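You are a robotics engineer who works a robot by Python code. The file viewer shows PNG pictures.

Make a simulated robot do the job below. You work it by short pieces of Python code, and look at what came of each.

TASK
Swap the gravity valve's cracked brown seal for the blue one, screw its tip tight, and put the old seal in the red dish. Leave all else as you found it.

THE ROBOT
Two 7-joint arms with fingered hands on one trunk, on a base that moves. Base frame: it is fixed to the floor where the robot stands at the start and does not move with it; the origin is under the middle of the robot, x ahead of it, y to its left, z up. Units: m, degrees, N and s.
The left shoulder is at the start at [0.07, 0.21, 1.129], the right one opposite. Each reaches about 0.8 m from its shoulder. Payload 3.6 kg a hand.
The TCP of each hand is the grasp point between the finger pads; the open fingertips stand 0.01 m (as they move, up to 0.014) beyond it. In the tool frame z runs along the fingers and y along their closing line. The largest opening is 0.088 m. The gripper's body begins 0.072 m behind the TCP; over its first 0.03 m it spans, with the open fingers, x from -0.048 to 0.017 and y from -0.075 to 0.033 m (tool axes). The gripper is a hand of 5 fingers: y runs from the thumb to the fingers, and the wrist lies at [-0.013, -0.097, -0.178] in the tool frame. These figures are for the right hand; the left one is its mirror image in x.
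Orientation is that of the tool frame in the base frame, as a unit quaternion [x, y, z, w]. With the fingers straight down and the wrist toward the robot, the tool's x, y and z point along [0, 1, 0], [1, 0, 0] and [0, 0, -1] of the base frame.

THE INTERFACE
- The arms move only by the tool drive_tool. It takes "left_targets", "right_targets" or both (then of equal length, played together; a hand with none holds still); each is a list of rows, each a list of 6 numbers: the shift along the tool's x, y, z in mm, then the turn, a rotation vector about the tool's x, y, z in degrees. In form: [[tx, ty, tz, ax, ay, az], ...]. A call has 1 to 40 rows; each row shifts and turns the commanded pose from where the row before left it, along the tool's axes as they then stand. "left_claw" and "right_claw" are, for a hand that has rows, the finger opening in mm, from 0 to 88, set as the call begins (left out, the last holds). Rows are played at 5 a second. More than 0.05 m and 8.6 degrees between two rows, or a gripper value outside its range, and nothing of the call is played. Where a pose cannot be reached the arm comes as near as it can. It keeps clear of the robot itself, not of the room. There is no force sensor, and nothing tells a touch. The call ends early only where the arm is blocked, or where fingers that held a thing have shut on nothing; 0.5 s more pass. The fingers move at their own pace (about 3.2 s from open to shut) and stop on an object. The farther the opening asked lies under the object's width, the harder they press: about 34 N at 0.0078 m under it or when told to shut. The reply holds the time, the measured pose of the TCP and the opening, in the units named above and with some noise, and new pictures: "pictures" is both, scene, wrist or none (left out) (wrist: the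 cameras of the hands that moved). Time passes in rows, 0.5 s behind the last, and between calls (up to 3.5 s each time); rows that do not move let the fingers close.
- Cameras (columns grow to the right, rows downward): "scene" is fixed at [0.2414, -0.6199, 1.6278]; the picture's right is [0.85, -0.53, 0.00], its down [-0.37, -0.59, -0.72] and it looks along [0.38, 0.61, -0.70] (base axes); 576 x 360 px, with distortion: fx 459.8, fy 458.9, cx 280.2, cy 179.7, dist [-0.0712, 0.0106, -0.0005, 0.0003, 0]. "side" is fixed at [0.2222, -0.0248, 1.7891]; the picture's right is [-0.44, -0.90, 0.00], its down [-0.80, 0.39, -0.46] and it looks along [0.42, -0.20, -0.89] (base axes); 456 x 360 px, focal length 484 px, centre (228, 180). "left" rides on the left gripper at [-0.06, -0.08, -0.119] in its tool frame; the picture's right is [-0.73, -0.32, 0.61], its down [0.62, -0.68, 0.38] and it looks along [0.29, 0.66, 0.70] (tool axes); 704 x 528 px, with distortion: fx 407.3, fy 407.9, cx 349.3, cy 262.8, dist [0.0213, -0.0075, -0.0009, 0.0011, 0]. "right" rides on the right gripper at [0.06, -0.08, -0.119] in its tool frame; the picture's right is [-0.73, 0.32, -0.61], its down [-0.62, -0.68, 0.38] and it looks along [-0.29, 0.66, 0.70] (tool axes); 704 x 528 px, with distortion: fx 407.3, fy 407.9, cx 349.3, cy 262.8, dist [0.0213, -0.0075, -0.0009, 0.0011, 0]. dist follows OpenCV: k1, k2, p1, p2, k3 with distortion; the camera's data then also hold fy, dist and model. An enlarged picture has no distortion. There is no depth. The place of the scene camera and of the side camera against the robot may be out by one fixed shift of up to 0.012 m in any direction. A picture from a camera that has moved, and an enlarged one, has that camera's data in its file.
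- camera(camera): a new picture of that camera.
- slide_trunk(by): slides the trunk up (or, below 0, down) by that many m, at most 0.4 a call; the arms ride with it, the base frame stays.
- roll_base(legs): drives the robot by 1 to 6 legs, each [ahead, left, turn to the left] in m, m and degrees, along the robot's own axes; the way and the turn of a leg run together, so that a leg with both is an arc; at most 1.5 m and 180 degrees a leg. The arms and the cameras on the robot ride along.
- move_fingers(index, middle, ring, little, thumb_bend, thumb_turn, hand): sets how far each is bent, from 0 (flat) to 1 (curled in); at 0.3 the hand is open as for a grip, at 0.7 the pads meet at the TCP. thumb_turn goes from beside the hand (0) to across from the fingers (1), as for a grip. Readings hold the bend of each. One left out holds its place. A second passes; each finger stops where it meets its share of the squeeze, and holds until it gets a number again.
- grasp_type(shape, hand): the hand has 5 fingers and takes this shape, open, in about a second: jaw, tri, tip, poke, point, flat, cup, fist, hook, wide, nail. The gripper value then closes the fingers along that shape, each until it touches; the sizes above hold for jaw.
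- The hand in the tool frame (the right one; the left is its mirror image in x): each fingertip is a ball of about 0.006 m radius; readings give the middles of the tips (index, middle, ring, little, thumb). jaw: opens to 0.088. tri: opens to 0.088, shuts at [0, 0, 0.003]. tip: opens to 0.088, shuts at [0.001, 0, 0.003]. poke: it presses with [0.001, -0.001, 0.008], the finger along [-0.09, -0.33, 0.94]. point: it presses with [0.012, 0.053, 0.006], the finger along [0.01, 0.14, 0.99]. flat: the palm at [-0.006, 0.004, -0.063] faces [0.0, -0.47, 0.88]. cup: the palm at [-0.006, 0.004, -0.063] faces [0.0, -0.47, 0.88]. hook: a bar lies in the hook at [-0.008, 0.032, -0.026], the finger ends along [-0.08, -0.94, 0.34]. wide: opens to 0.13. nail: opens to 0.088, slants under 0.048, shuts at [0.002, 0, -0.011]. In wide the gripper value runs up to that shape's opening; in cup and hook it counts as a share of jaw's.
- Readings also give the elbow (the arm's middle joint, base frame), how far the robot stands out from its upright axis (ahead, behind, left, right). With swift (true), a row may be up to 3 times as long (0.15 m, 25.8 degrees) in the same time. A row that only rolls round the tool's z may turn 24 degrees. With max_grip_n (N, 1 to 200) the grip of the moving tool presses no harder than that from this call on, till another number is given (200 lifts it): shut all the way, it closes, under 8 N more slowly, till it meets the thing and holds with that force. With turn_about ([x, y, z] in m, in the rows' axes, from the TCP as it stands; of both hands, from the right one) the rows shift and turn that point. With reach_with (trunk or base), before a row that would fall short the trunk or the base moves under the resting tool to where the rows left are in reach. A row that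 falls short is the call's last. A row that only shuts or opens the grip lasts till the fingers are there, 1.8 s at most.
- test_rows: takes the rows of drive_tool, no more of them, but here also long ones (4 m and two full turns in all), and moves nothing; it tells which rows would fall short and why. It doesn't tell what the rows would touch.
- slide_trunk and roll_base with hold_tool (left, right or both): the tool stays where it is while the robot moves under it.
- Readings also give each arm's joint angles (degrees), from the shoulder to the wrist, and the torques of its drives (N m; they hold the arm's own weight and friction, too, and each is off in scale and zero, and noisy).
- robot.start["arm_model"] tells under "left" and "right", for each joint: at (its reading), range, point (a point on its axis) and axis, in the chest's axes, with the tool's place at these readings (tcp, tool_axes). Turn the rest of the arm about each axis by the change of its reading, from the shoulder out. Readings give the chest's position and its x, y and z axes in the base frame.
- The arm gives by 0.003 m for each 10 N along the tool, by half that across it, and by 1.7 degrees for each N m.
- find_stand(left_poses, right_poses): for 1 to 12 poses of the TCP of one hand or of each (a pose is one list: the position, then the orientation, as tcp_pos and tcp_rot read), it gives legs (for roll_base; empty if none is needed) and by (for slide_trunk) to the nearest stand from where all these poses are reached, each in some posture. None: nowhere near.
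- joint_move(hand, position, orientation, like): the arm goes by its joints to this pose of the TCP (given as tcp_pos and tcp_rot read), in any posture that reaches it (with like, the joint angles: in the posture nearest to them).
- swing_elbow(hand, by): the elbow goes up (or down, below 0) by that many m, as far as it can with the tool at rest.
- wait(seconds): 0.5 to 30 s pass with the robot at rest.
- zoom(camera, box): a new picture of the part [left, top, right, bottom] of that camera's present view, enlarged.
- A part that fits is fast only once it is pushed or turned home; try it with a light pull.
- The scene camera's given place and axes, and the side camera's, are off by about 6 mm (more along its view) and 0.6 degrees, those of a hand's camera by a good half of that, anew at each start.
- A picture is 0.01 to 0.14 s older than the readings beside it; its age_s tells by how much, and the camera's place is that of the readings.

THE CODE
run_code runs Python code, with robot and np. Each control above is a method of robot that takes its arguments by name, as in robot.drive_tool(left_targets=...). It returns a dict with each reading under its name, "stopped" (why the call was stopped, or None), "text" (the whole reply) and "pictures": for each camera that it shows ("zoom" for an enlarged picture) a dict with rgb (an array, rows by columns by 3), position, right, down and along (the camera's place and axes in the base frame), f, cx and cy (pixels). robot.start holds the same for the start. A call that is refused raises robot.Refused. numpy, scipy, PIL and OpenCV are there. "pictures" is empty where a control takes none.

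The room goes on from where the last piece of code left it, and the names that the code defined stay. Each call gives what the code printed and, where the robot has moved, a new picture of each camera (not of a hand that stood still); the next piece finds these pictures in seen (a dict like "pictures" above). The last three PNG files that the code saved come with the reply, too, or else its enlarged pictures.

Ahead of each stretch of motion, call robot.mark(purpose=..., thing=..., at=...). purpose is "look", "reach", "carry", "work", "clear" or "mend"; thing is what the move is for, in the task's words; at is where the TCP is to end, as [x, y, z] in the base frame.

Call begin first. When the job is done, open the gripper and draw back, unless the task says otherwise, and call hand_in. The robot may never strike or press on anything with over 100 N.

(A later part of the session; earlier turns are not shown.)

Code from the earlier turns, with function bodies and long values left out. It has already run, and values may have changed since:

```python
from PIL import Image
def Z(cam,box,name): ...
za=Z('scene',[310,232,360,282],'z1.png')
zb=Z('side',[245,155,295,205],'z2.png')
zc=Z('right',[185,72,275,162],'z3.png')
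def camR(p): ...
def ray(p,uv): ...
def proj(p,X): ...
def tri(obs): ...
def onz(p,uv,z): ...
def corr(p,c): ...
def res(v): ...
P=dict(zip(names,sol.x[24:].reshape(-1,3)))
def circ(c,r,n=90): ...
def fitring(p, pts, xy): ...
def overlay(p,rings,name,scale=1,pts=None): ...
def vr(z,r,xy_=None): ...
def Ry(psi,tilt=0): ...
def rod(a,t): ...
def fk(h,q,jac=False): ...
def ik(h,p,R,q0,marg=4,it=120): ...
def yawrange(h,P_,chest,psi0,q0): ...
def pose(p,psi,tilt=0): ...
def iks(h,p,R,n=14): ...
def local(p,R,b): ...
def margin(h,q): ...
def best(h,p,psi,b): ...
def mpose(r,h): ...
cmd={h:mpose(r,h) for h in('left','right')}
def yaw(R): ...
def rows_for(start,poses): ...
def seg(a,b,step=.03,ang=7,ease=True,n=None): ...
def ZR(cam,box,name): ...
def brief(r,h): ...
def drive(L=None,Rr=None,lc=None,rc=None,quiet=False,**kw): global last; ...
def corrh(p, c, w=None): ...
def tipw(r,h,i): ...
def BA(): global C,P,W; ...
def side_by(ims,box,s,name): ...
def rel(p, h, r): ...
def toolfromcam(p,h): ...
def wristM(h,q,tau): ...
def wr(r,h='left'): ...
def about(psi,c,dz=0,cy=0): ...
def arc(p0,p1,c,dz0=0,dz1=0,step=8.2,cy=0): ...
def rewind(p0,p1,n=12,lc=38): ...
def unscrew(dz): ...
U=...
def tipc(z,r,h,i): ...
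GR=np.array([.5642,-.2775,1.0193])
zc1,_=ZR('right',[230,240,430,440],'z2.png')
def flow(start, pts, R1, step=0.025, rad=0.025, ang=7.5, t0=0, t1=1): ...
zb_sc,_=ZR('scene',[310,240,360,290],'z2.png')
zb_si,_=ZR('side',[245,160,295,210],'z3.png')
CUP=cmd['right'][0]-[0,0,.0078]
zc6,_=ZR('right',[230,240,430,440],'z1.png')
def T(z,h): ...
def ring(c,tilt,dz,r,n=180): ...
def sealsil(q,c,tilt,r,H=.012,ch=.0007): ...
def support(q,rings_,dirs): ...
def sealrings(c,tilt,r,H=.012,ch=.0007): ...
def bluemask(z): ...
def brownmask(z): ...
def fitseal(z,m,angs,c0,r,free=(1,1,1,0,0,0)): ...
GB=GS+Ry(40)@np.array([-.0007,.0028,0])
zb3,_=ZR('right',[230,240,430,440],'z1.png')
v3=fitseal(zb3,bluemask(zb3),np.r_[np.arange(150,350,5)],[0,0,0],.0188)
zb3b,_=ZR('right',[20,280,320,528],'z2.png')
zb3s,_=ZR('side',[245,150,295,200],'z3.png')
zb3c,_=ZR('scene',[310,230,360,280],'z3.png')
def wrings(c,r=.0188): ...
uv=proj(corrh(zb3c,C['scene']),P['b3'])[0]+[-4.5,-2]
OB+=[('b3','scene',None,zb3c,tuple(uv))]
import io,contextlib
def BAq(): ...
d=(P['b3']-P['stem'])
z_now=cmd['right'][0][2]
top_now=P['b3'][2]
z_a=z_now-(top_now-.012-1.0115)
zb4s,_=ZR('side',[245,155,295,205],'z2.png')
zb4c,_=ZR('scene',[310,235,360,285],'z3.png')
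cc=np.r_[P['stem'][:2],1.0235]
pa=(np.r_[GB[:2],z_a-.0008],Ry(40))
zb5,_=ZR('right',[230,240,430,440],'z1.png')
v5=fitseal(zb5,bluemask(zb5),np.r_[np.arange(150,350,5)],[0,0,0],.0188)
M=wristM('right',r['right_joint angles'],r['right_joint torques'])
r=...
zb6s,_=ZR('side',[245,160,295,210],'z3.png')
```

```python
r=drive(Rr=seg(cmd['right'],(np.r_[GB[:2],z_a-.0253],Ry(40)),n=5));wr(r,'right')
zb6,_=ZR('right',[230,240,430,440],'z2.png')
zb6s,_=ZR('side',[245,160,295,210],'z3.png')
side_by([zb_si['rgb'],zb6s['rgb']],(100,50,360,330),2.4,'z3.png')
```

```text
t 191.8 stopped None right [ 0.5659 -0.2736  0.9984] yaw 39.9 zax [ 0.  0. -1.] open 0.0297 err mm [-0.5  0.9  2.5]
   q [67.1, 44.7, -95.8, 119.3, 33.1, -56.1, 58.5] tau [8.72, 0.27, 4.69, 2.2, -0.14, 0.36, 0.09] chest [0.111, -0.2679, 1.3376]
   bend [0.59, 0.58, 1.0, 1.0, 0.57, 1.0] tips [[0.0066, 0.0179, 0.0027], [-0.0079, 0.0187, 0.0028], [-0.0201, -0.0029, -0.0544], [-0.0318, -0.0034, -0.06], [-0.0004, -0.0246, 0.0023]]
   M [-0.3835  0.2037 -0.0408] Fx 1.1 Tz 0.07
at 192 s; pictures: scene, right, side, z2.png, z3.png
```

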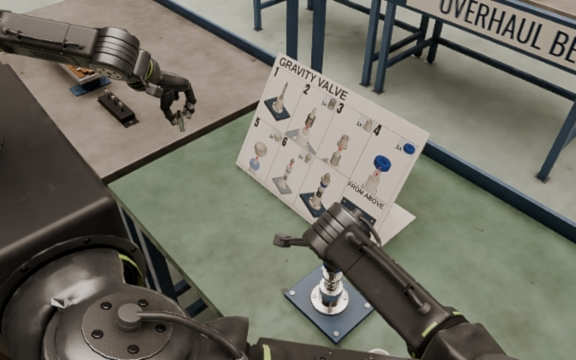

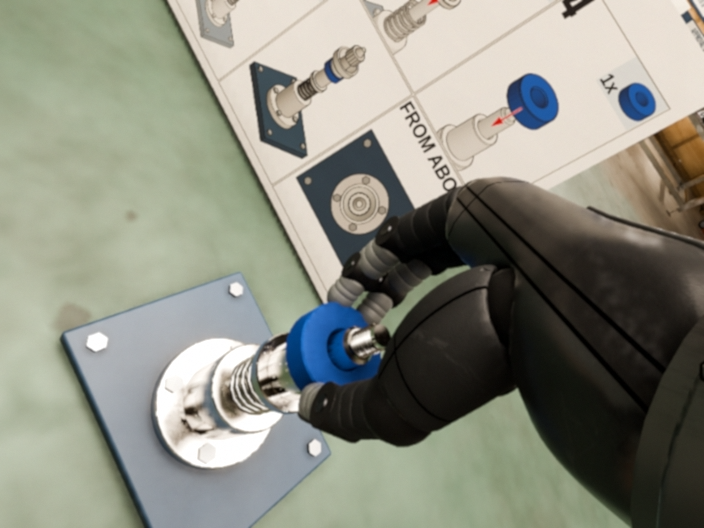

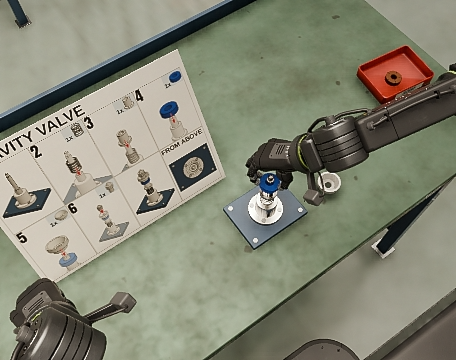

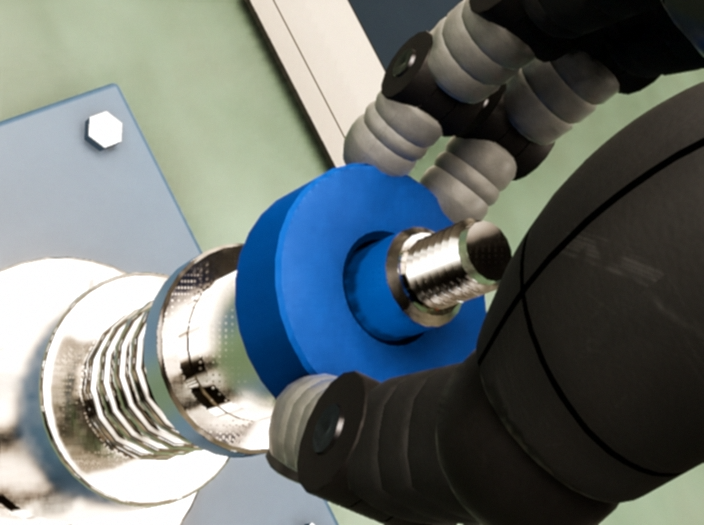

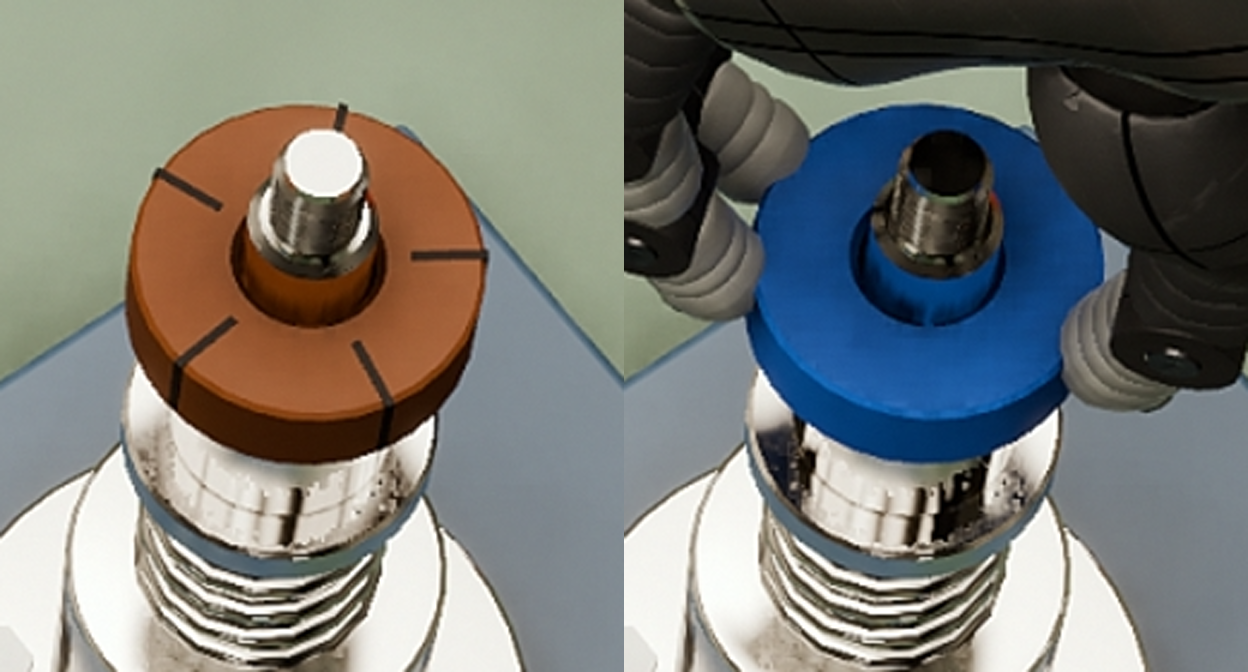

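```python
robot.mark(purpose='clear',thing="blue seal",at=cmd['right'][0].tolist())
r=drive(Rr=[cmd['right']],rc=62,quiet=True)
robot.mark(purpose='reach',thing="valve's white cup",at=CUP.tolist())
path=flow(cmd['right'],[[GB[0],GB[1],1.055],[CUP[0],CUP[1],1.045],CUP-[0,0,.0008]],Ry(40),step=.035,rad=[.02,.06])
r=drive(Rr=path);wr(r,'right')
zc7,_=ZR('right',[230,240,430,440],'z1.png')
side_by([zc6['rgb'],zc7['rgb']],(180,30,580,520),1.5,'z1.png')
zb7,_=ZR('side',[245,160,295,210],'z3.png')
side_by([zb_si['rgb'],zb7['rgb']],(100,50,360,330),2.4,'z3.png')
zb7c,_=ZR('scene',[310,240,360,290],'z2.png')
side_by([zb_sc['rgb'],zb7c['rgb']],(170,50,400,330),2.4,'z2.png')
```

```text
t 196.7 stopped None right [ 0.5579 -0.4249  0.8802] yaw 39.9 zax [-0.0018  0.0008 -1.    ] open 0.0623 err mm [-2.1  0.1  1.2]
   q [51.0, 62.3, -97.9, 108.1, 20.8, -27.6, 52.3] tau [7.17, 4.24, 4.82, 2.29, -0.18, 0.37, 0.07] chest [0.1105, -0.2675, 1.337]
   bend [0.42, 0.42, 0.95, 0.96, 0.41, 0.99] tips [[0.0071, 0.0373, 0.0031], [-0.0074, 0.0366, 0.0026], [-0.0208, -0.0063, -0.0456], [-0.0309, -0.0072, -0.0518], [-0.0001, -0.0379, 0.0027]]
   M [-0.6395  0.0208  0.0719] Fx 0.1 Tz 0.08
at 197 s; pictures: scene, right, side, z1.png, z3.png, z2.png
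```

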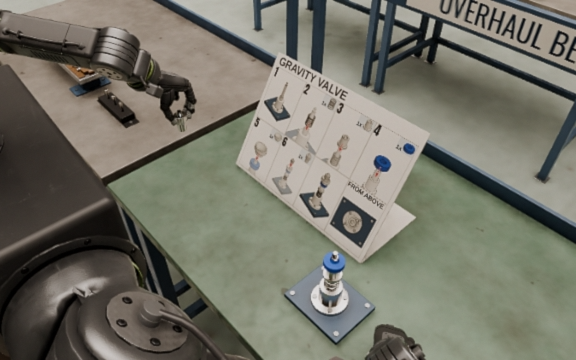

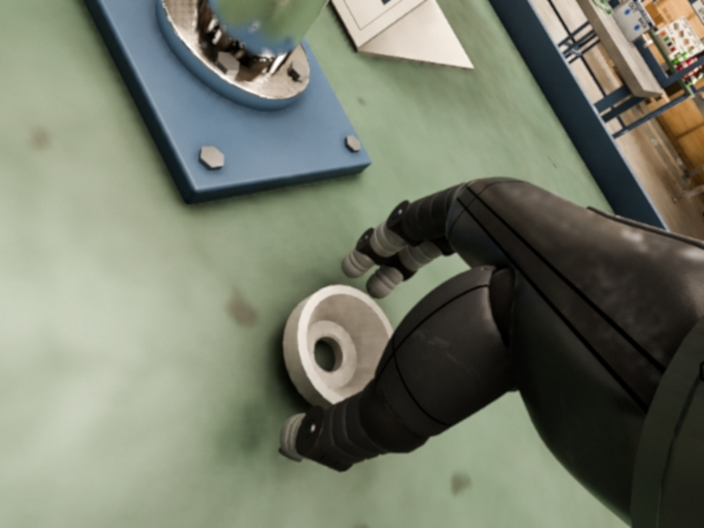

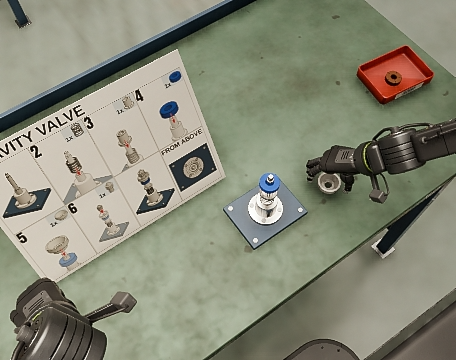

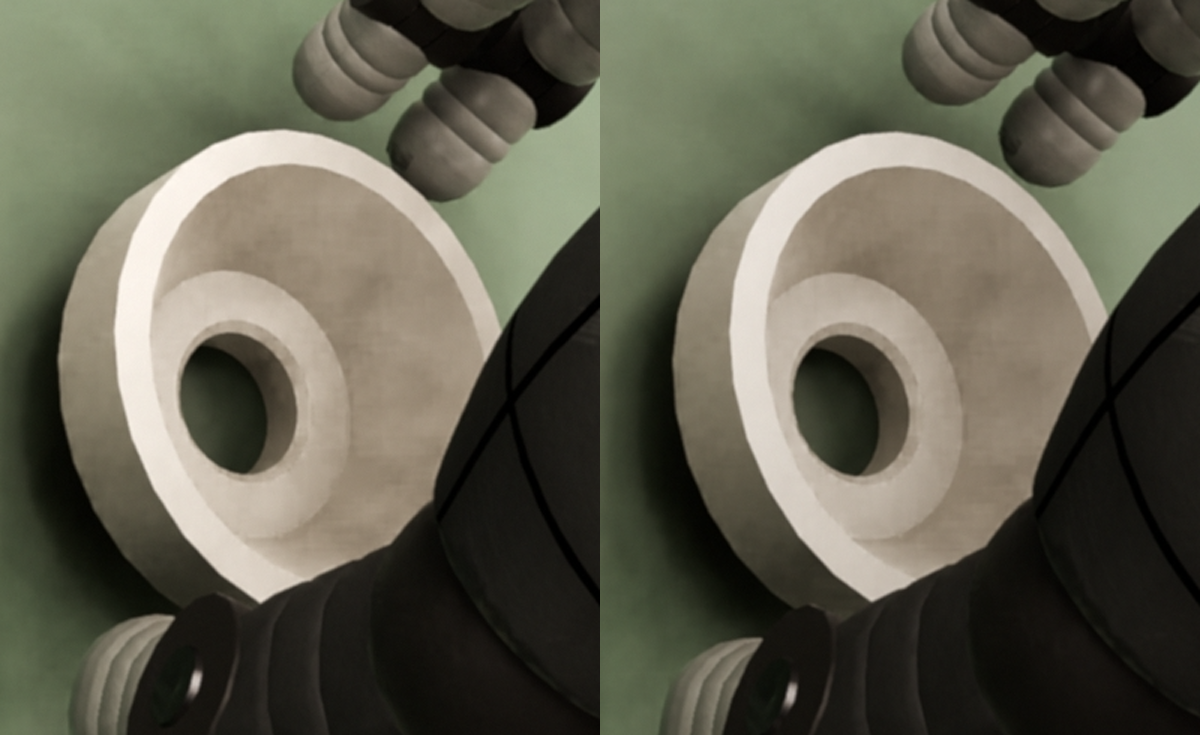

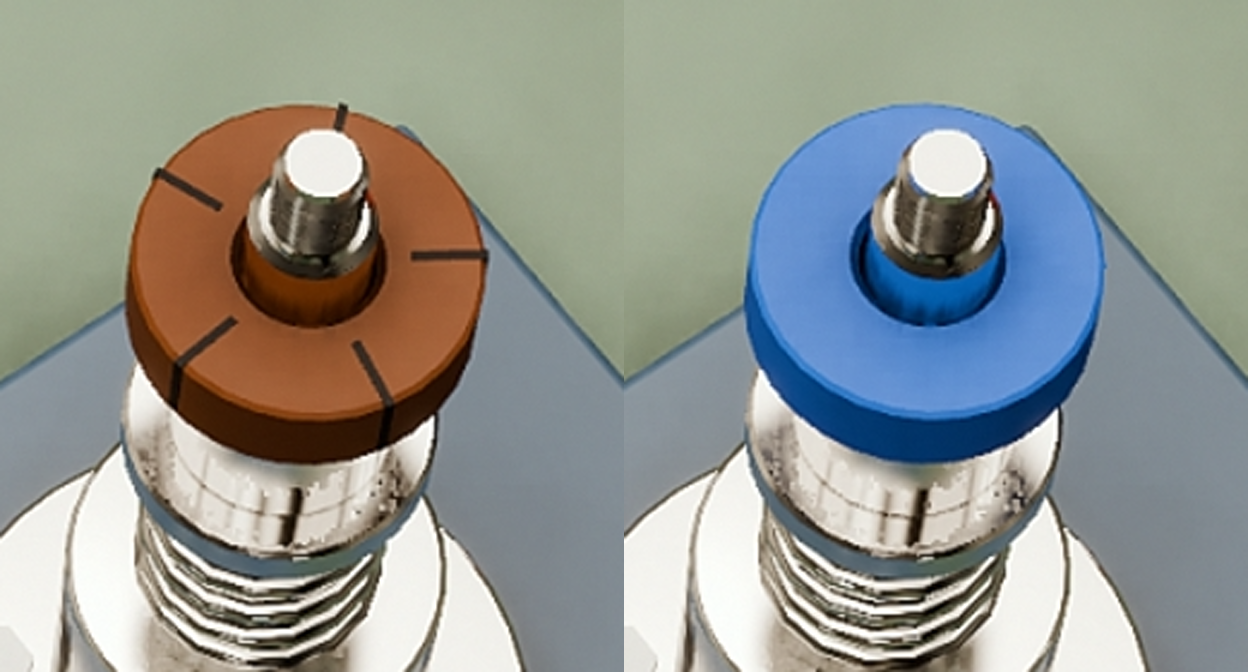

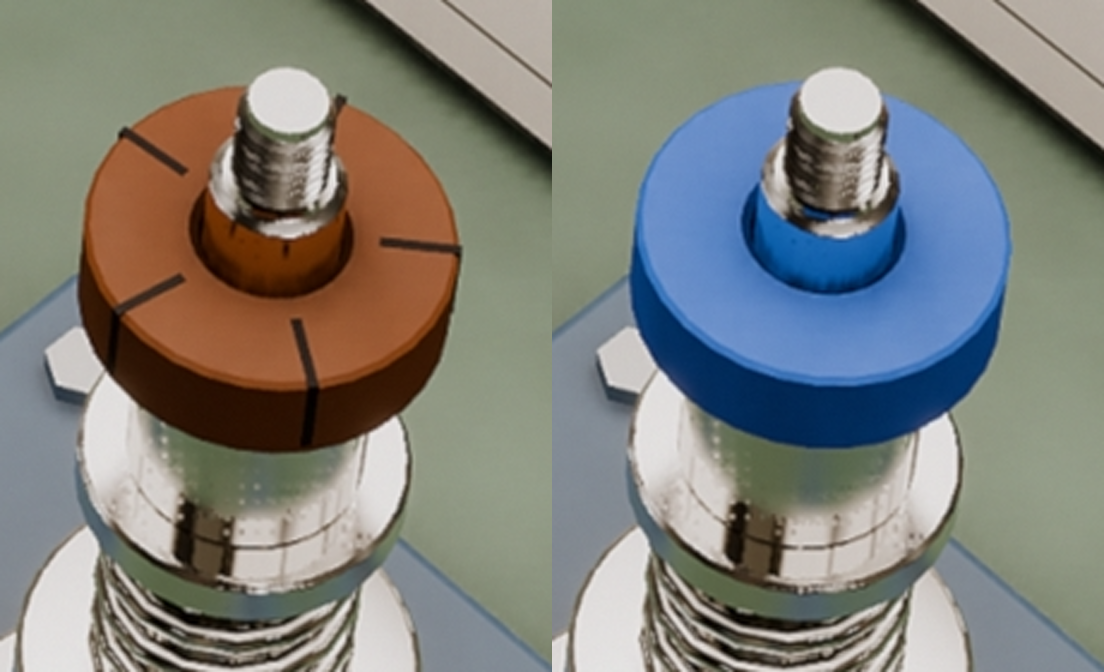

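```python
CUP2=cmd['right'][0]+Ry(40)@np.array([-.0015,0,-.0003])
r=drive(Rr=[(CUP2,Ry(40))],quiet=True)
r=drive(Rr=[cmd['right']],rc=0,max_grip_n=10);wr(r,'right')
zc8,_=ZR('right',[230,240,430,440],'z1.png')
assert .036<r['right_opening']<.044
GC=GR+[.0008,.0003,0]
robot.mark(purpose='carry',thing="valve's white cup",at=GC.tolist())
path=flow(cmd['right'],[[CUP2[0],CUP2[1],1.055],[GC[0],GC[1],1.066],GC+[0,0,.028]],Ry(40),step=.03,rad=[.06,.014])
r=drive(Rr=path);wr(r,'right')
zc9,_=ZR('right',[230,240,430,440],'z1.png')
zc9b,_=ZR('right',[20,280,320,528],'z2.png')
zc9s,_=ZR('side',[245,150,295,200],'z2.png')
zc9c,_=ZR('scene',[310,230,360,280],'z3.png')
```

```text
t 199.3 stopped None right [ 0.5593 -0.4257  0.8807] yaw 39.9 zax [ 0.  0. -1.] open 0.0396 err mm [-1.7  0.4  1.4]
   q [51.3, 62.4, -98.1, 107.9, 21.3, -27.4, 51.9] tau [7.38, 4.48, 4.68, 2.64, -0.13, 0.35, 0.06] chest [0.1106, -0.2675, 1.337]
   bend [0.54, 0.53, 0.98, 1.0, 0.53, 1.0] tips [[0.0067, 0.0236, 0.0025], [-0.0066, 0.0257, 0.0039], [-0.0208, -0.0059, -0.0493], [-0.0308, -0.007, -0.0567], [0.0003, -0.0289, 0.002]]
   M [-0.5292  0.0599  0.03  ] Fx 0.3 Tz 0.06
t 203.0 stopped None right [ 0.5636 -0.275   1.049 ] yaw 39.9 zax [-0.0027 -0.001  -1.    ] open 0.039 err mm [-1.4  2.2  1.7]
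   q [74.3, 46.6, -95.1, 124.6, 40.4, -59.9, 58.3] tau [9.98, 1.38, 5.57, 1.89, -0.39, 0.41, 0.08] chest [0.1107, -0.2661, 1.3381]
   bend [0.54, 0.53, 1.0, 1.0, 0.52, 1.0] tips [[0.0067, 0.0236, 0.0025], [-0.0066, 0.0257, 0.0039], [-0.0207, -0.0064, -0.054], [-0.0303, -0.006, -0.0595], [0.0002, -0.0294, 0.0035]]
   M [-0.6384  0.1181  0.0112] Fx 0.7 Tz 0.07
at 203 s; pictures: scene, right, side, z1.png, z2.png, z3.png
```

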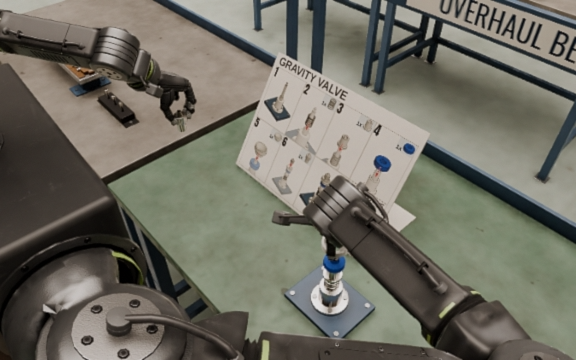

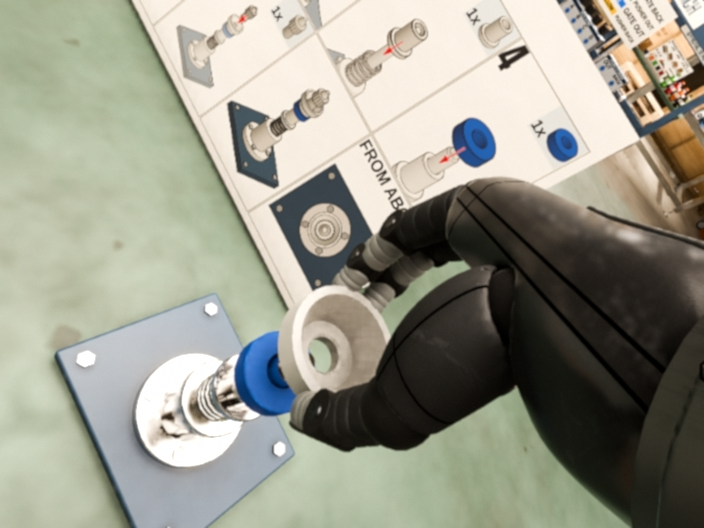

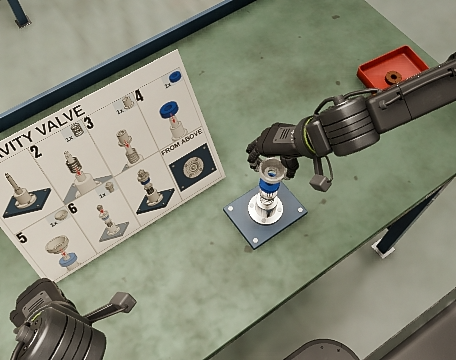

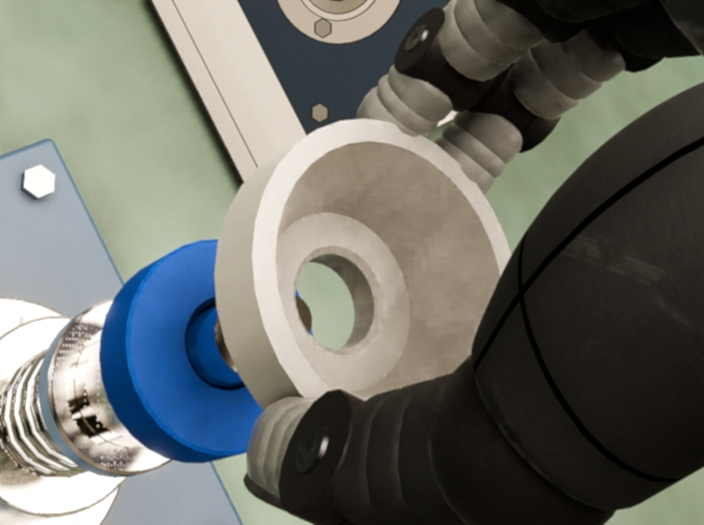

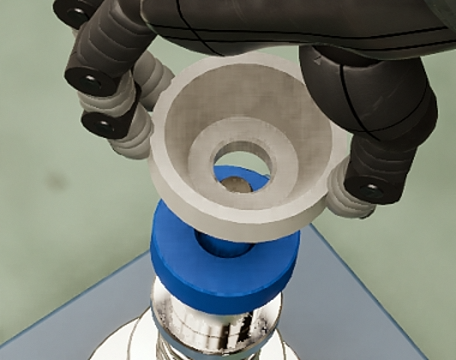

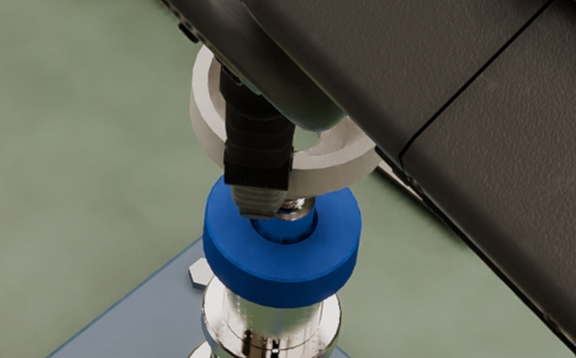

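```python
xy=P['stem'][:2]
qs=corrh(zb,C['side']);qc=corrh(za,C['scene'])
print(fitring(corrh(zc,C['right'],W['right0']),[(196,165),(230,100),(280,90),(225,255),(300,330),(420,376),(490,355),(517,295)],xy))
def cuprings(c): return [circ(c,.0234),circ(c-[0,0,.010],.0234),circ(c-[0,0,.0122],.0083,50),circ(c,.0201)]
c0=np.r_[xy,1.0203]
def ov2(pairs,name,s):
    ims=[]
    for q,rg,box in pairs:
        overlay(q,rg,'/tmp/o.jpg',s);a=np.array(Image.open('/tmp/o.jpg'));ims.append(a[int(box[1]*s):int(box[3]*s),int(box[0]*s):int(box[2]*s)])
    Image.fromarray(np.hstack(ims)).save(name)
c1=c0+[0,0,.0288]
ov2([(qs,cuprings(c0),(120,40,360,280)),(corrh(zc9s,C['side']),cuprings(c1),(120,40,360,280))],'z1.png',3)
ov2([(qc,cuprings(c0),(170,30,410,270)),(corrh(zc9c,C['scene']),cuprings(c1),(170,0,410,240))],'z2.png',3)
```

```text
(array([1.0209, 0.0239]), array([-0.39,  0.04, -0.27, -0.1 , -0.01,  0.28,  0.09,  0.35]))
at 203 s; pictures: z1.png, z2.png
```

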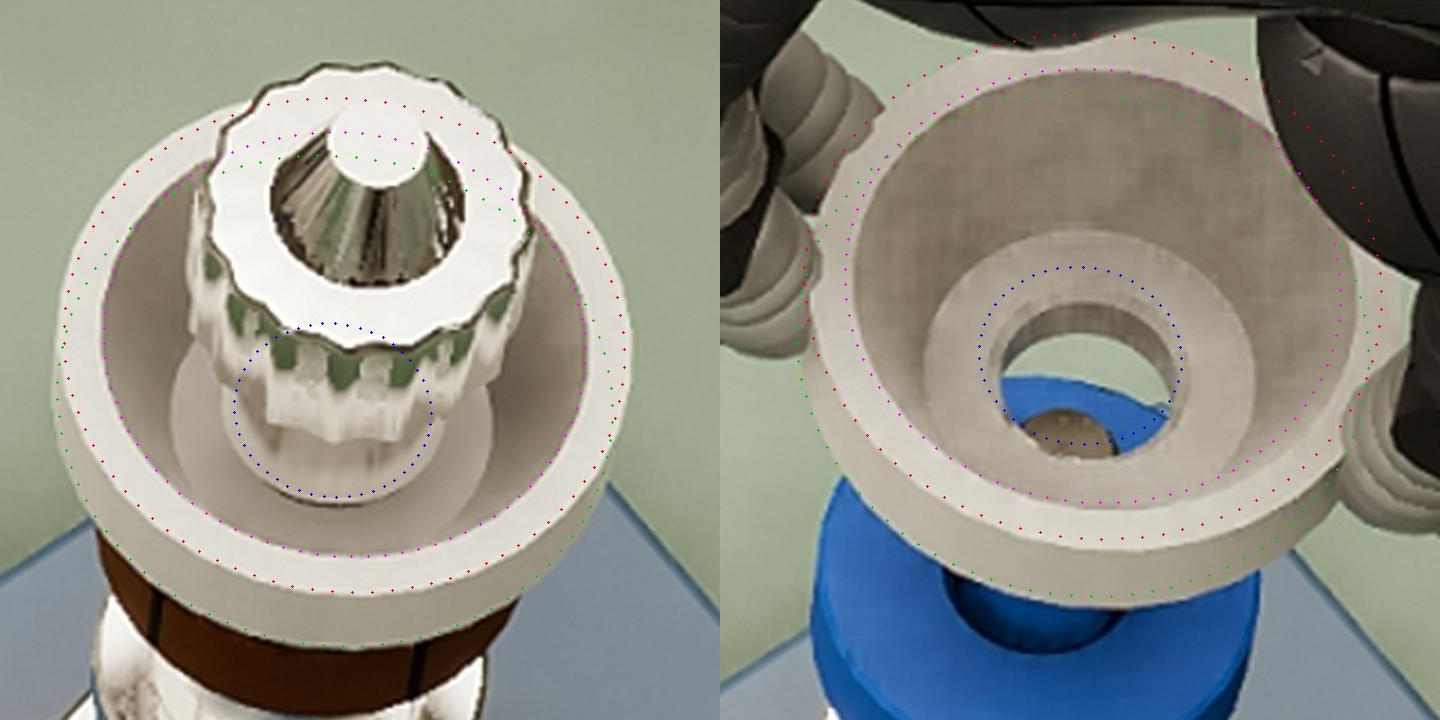

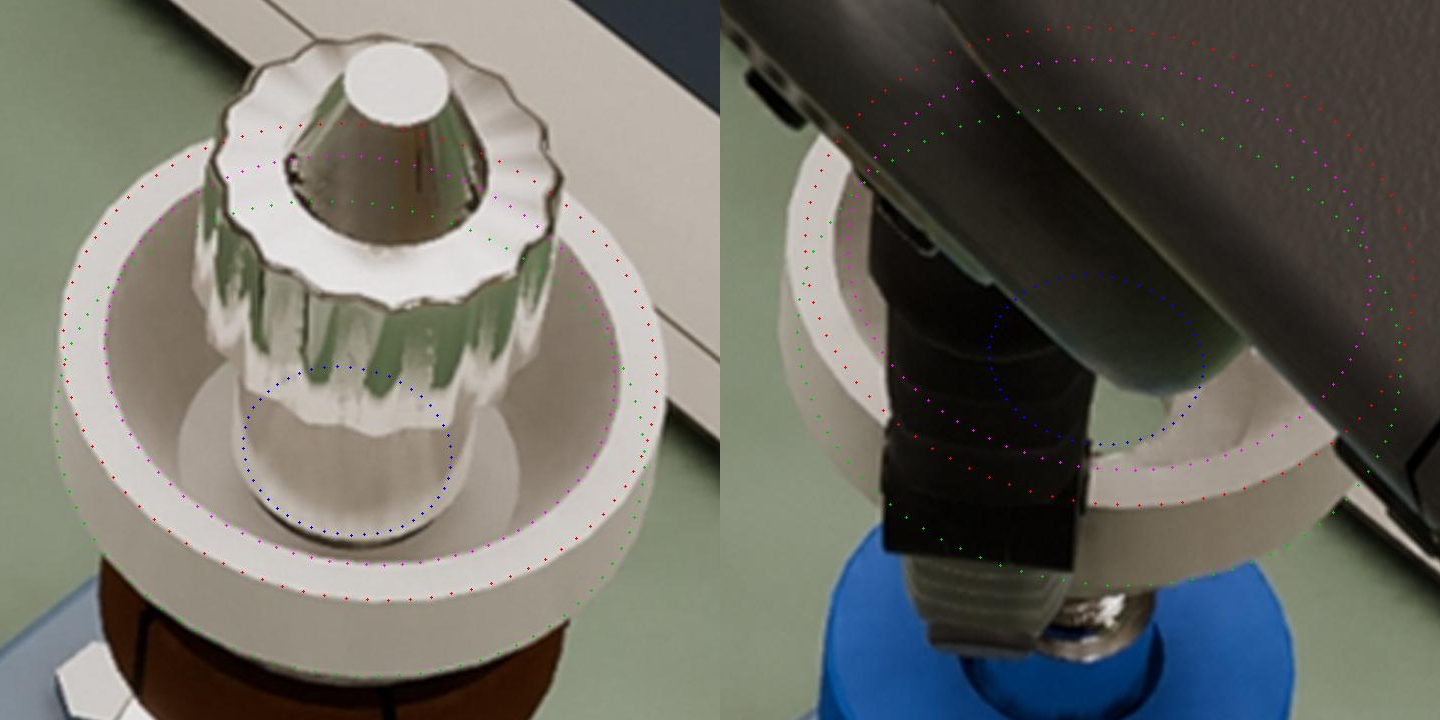

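```python
q1=corrh(zc9s,C['side']);q2=corrh(zc9c,C['scene'])
X,e=tri([(q1,proj(q1,c1)[0]+[11/3,7/3]),(q2,proj(q2,c1)[0]+[-14/3,1/3])]);d=X-c1;print(d*1000,e)
assert np.linalg.norm(d[:2])<.0025
GC[:2]-=d[:2]
z_now=cmd['right'][0][2];z_seat=z_now-(X[2]-1.0203)
pa=(np.r_[GC[:2],z_now-.002],Ry(40))
r=drive(Rr=[pa]+seg(pa,(np.r_[GC[:2],z_seat+.0125],Ry(40)),n=4));wr(r,'right')
zc10,_=ZR('right',[230,240,430,440],'z1.png')
zc10s,_=ZR('side',[245,155,295,205],'z2.png')
zc10c,_=ZR('scene',[310,232,360,282],'z2.png')
c2=c0+[0,0,.0125]
ov2([(corrh(zc10s,C['side']),cuprings(c2),(120,30,360,270)),(corrh(zc10c,C['scene']),cuprings(c2),(170,10,410,250))],'z2.png',3)
```

```text
[-1.482  -0.1342  1.0578] [np.float64(0.1), np.float64(0.1)]
t 204.5 stopped None right [ 0.5663 -0.2764  1.0312] yaw 39.9 zax [ 0.  0. -1.] open 0.0388 err mm [-0.2  0.7  1.3]
   q [72.2, 46.1, -95.7, 122.8, 38.0, -58.3, 58.3] tau [9.93, 0.61, 5.67, 1.81, -0.39, 0.26, 0.08] chest [0.1107, -0.266, 1.3381]
   bend [0.54, 0.53, 1.0, 1.0, 0.53, 1.0] tips [[0.0079, 0.0241, 0.0033], [-0.0075, 0.0251, 0.003], [-0.0209, -0.0039, -0.0555], [-0.031, -0.0055, -0.06], [-0.0005, -0.028, 0.0015]]
   M [-0.5686  0.0117  0.0913] Fx 0.1 Tz 0.10
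at 204 s; pictures: scene, right, side, z1.png, z2.png
```

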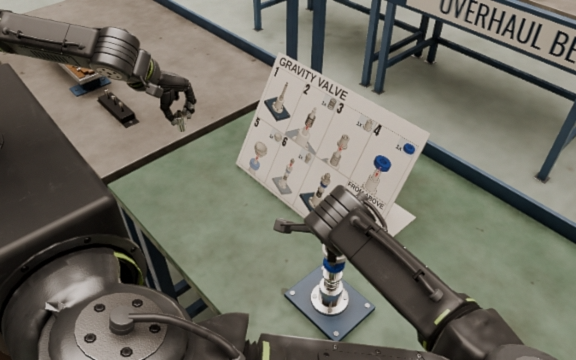

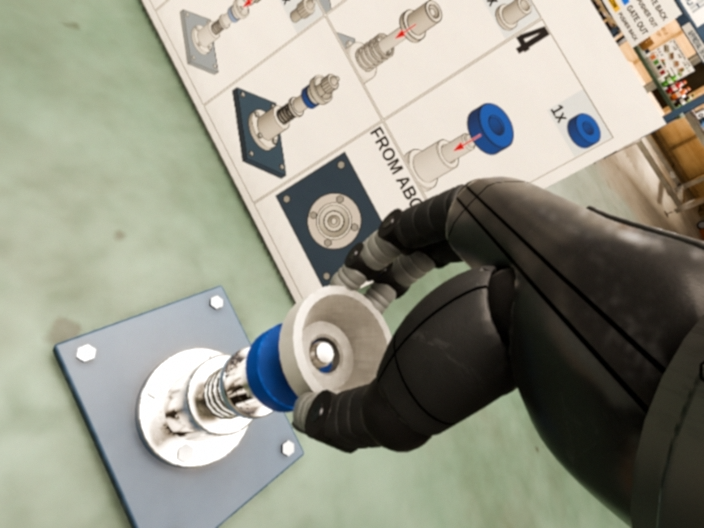

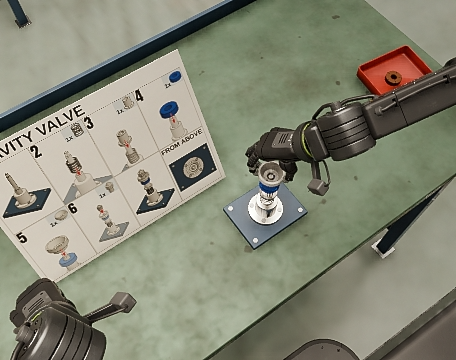

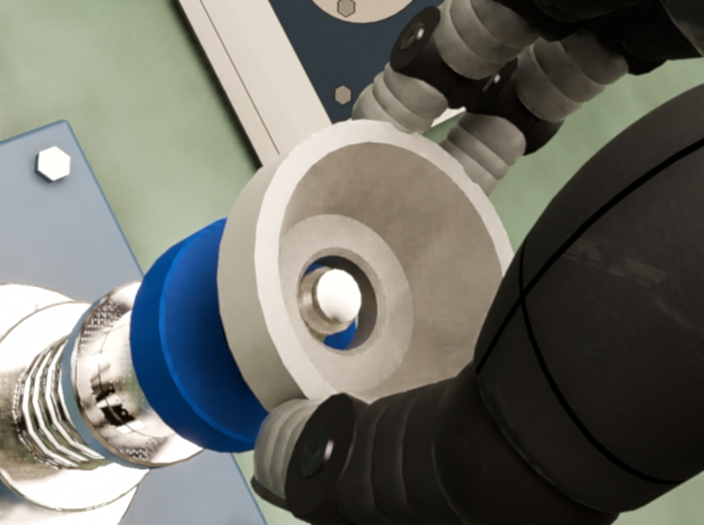

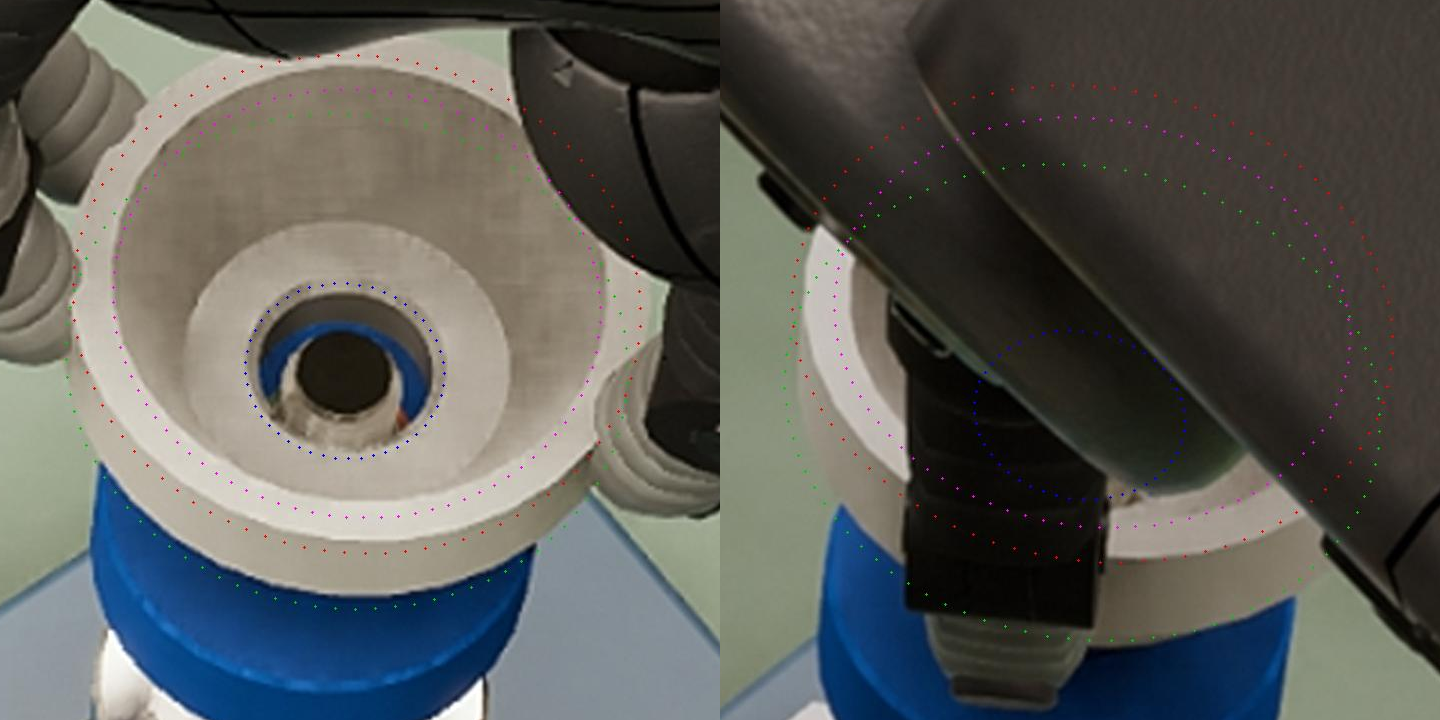

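```python
q1=corrh(zc10s,C['side']);q2=corrh(zc10c,C['scene'])
X,e=tri([(q1,proj(q1,c2)[0]+[1/3,-18/3]),(q2,proj(q2,c2)[0]+[13/3,3/3])]);d=X-c2;print(d*1000,e)
assert np.linalg.norm(d[:2])<.0025
GC[:2]-=.9*d[:2]
r=drive(Rr=[(np.r_[GC[:2],z_seat+.012],Ry(40)),(np.r_[GC[:2],z_seat+.0105],Ry(40))]);wr(r,'right')
zc11,_=ZR('right',[230,240,430,440],'z1.png')
zc11s,_=ZR('side',[245,155,295,205],'z2.png')
zc11c,_=ZR('scene',[310,232,360,282],'z2.png')
c3=c0+[0,0,.0105+d[2]]
ov2([(corrh(zc11s,C['side']),cuprings(c3),(120,30,360,270)),(corrh(zc11c,C['scene']),cuprings(c3),(170,10,410,250))],'z2.png',3)
```

```text
[ 1.0575 -0.7677  0.0677] [np.float64(0.4), np.float64(0.4)]
t 205.2 stopped None right [ 0.5642 -0.2747  1.0298] yaw 39.9 zax [ 0.  0. -1.] open 0.0388 err mm [-1.3  1.7  1.9]
   q [71.9, 46.0, -95.7, 122.8, 37.7, -58.4, 58.5] tau [9.99, 0.76, 5.64, 2.35, -0.39, 0.3, 0.09] chest [0.1107, -0.266, 1.3381]
   bend [0.54, 0.53, 1.0, 1.0, 0.53, 1.0] tips [[0.0079, 0.0241, 0.0033], [-0.0075, 0.0251, 0.003], [-0.0209, -0.0039, -0.0555], [-0.031, -0.0055, -0.06], [-0.0005, -0.028, 0.0015]]
   M [-0.5943  0.0443  0.0793] Fx 0.2 Tz 0.10
at 205 s; pictures: scene, side, z1.png, z2.png
```

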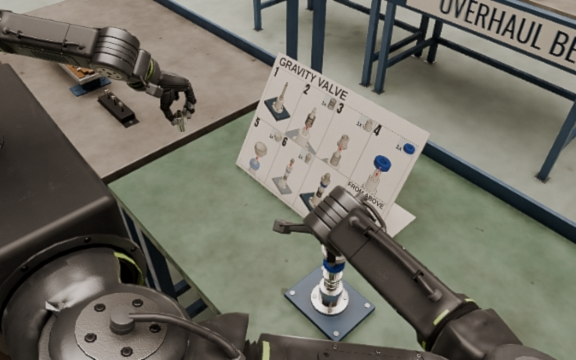

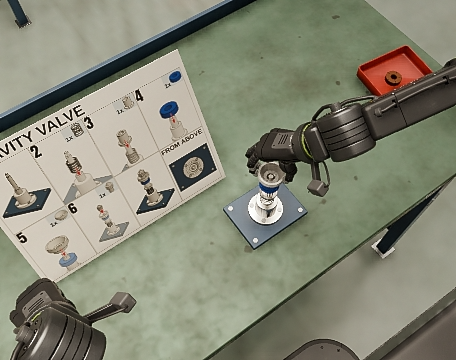

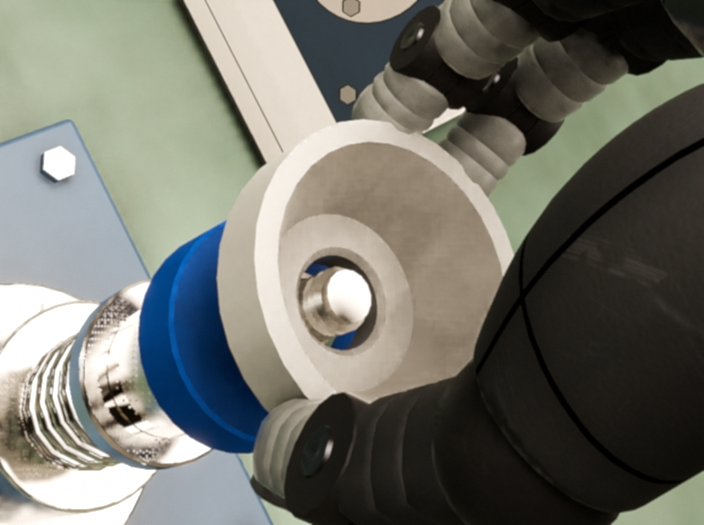

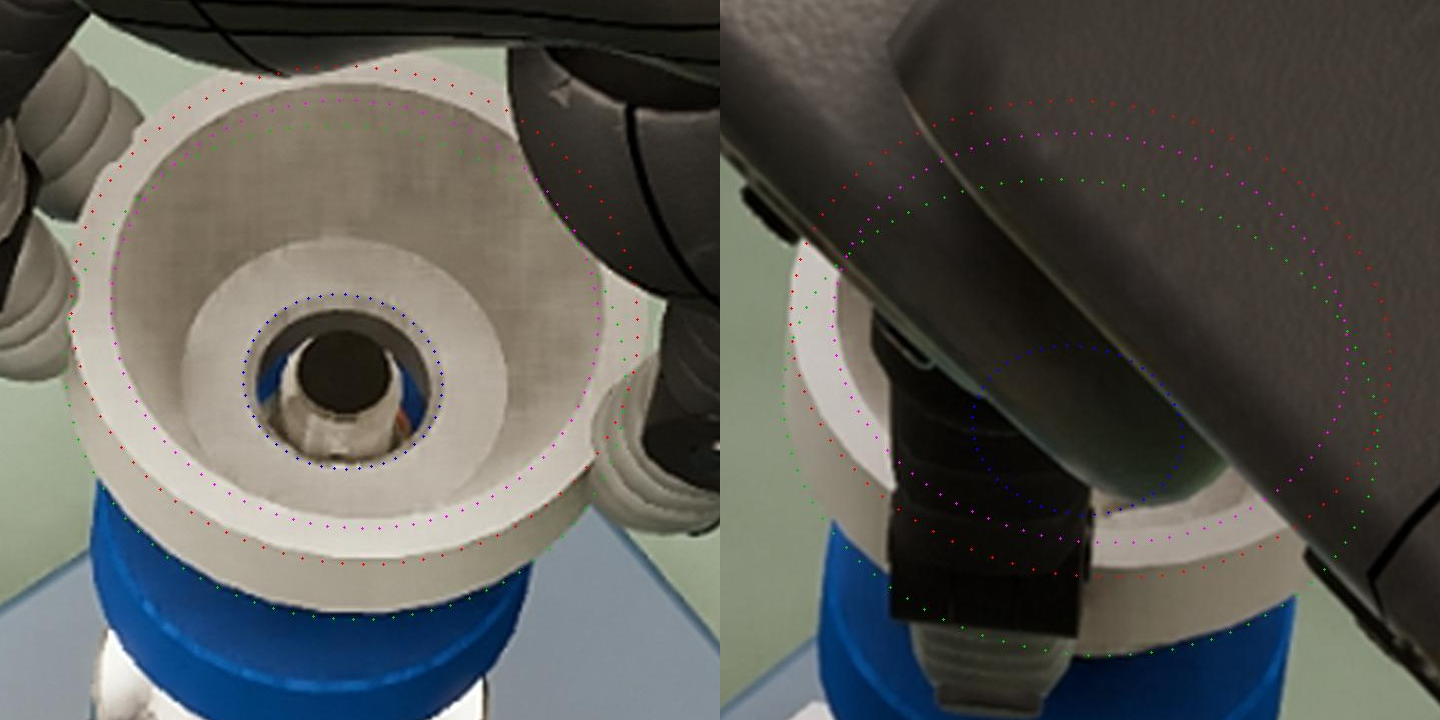

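```python
r=drive(Rr=seg(cmd['right'],(np.r_[GC[:2]+[-.0001,.0001],z_seat-.0012],Ry(40)),n=6,ease=False));wr(r,'right')
zc12,_=ZR('right',[230,240,430,440],'z1.png')
side_by([zc1['rgb'],zc12['rgb']],(140,60,560,480),1.5,'z1.png')
zc12s,_=ZR('side',[245,155,295,205],'z2.png')
ov2([(qs,cuprings(c0),(120,40,360,300)),(corrh(zc12s,C['side']),cuprings(c0),(120,40,360,300))],'z2.png',3)
```

```text
t 206.8 stopped None right [ 0.5655 -0.2744  1.0176] yaw 39.9 zax [ 0.  0. -1.] open 0.0388 err mm [0.1 1.9 1.4]
   q [70.3, 45.6, -96.1, 121.6, 35.9, -57.4, 58.7] tau [9.03, 0.32, 5.07, 1.99, -0.2, 0.37, 0.09] chest [0.1105, -0.2662, 1.3382]
   bend [0.54, 0.53, 1.0, 1.0, 0.51, 1.0] tips [[0.0079, 0.0241, 0.0033], [-0.0075, 0.0251, 0.003], [-0.0209, -0.0039, -0.0555], [-0.031, -0.0055, -0.06], [0.0, -0.029, 0.0025]]
   M [-0.4442  0.1843 -0.0262] Fx 1.0 Tz 0.07
at 207 s; pictures: scene, right, side, z1.png, z2.png
```

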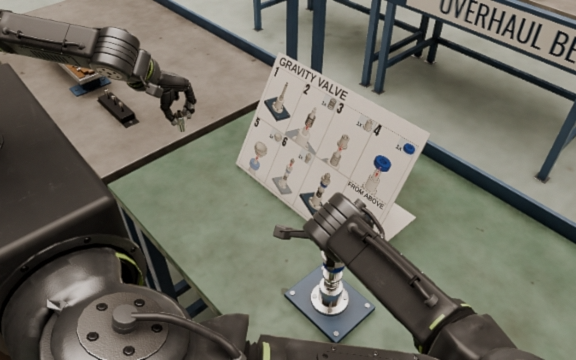

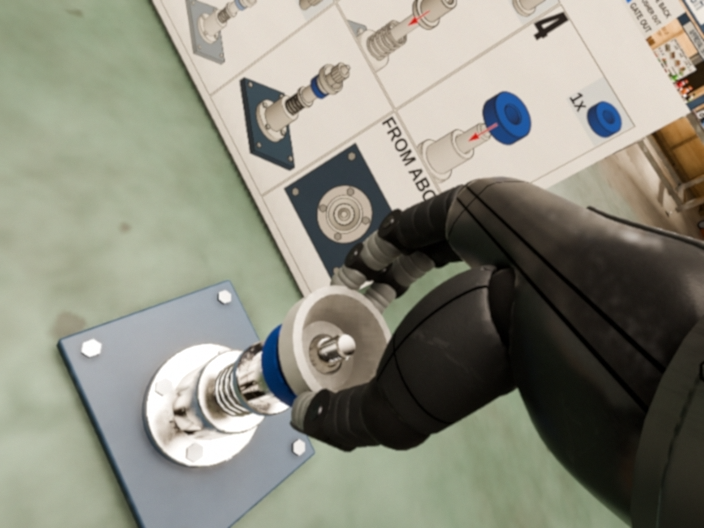

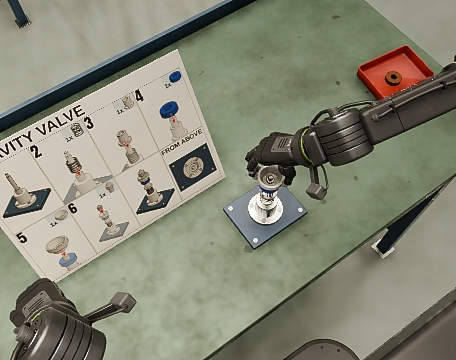

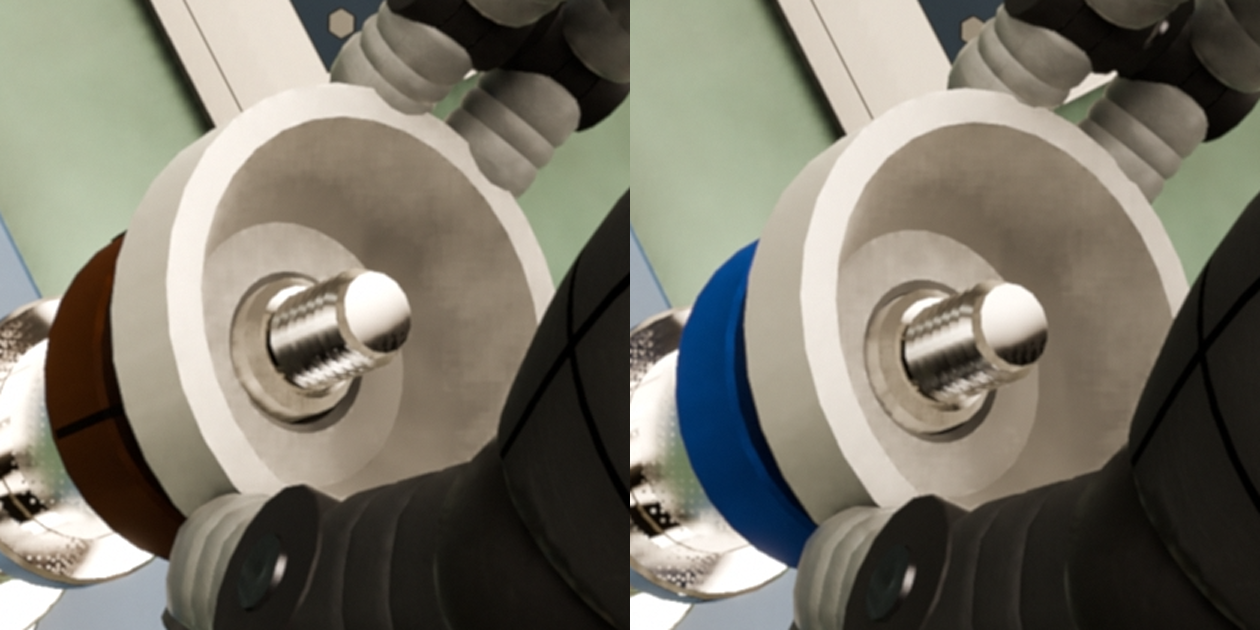

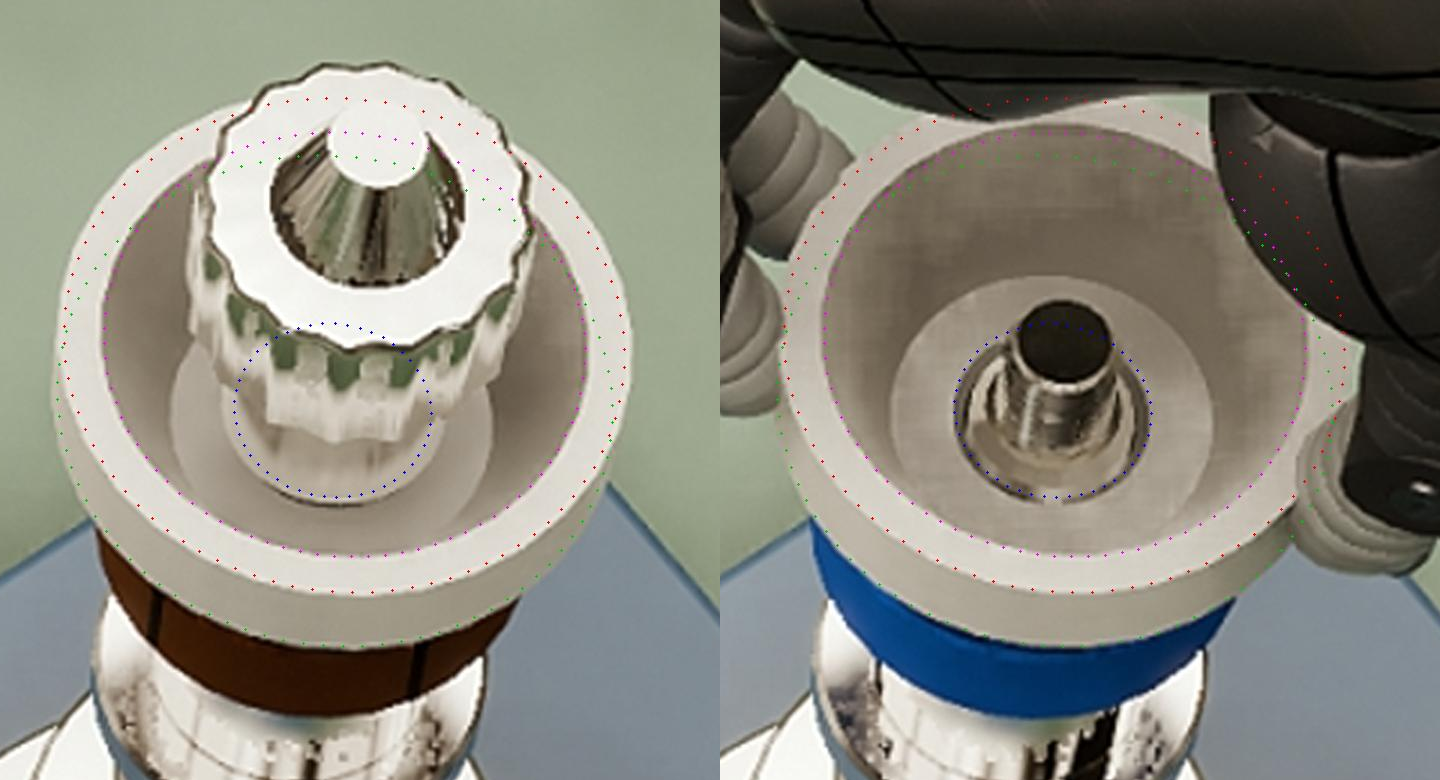

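```python
zt3,_=ZR('left',[310,285,430,395],'z1.png')
def tiprings(c,tilt):
    # c: knurl centre in the tool frame (z down)
    return [ring(c,tilt,-.0183,.0036,24),ring(c,tilt,-.008,.0132,64),ring(c,tilt,.008,.0132,64),ring(c,tilt,.0275,.0094,64),ring(c,tilt,-.008,.008,48)]
q=T(U[0],'left')
overlay(q,tiprings([0,0,.0035],[0,0]),'z2.png',1.6)
overlay(T(zt3,'left'),tiprings([0,0,.0035],[0,0]),'z1.png',1.6)
zt3c,_=ZR('scene',[155,95,205,145],'z3.png')
```

```text
at 207 s; pictures: z2.png, z1.png, z3.png
```

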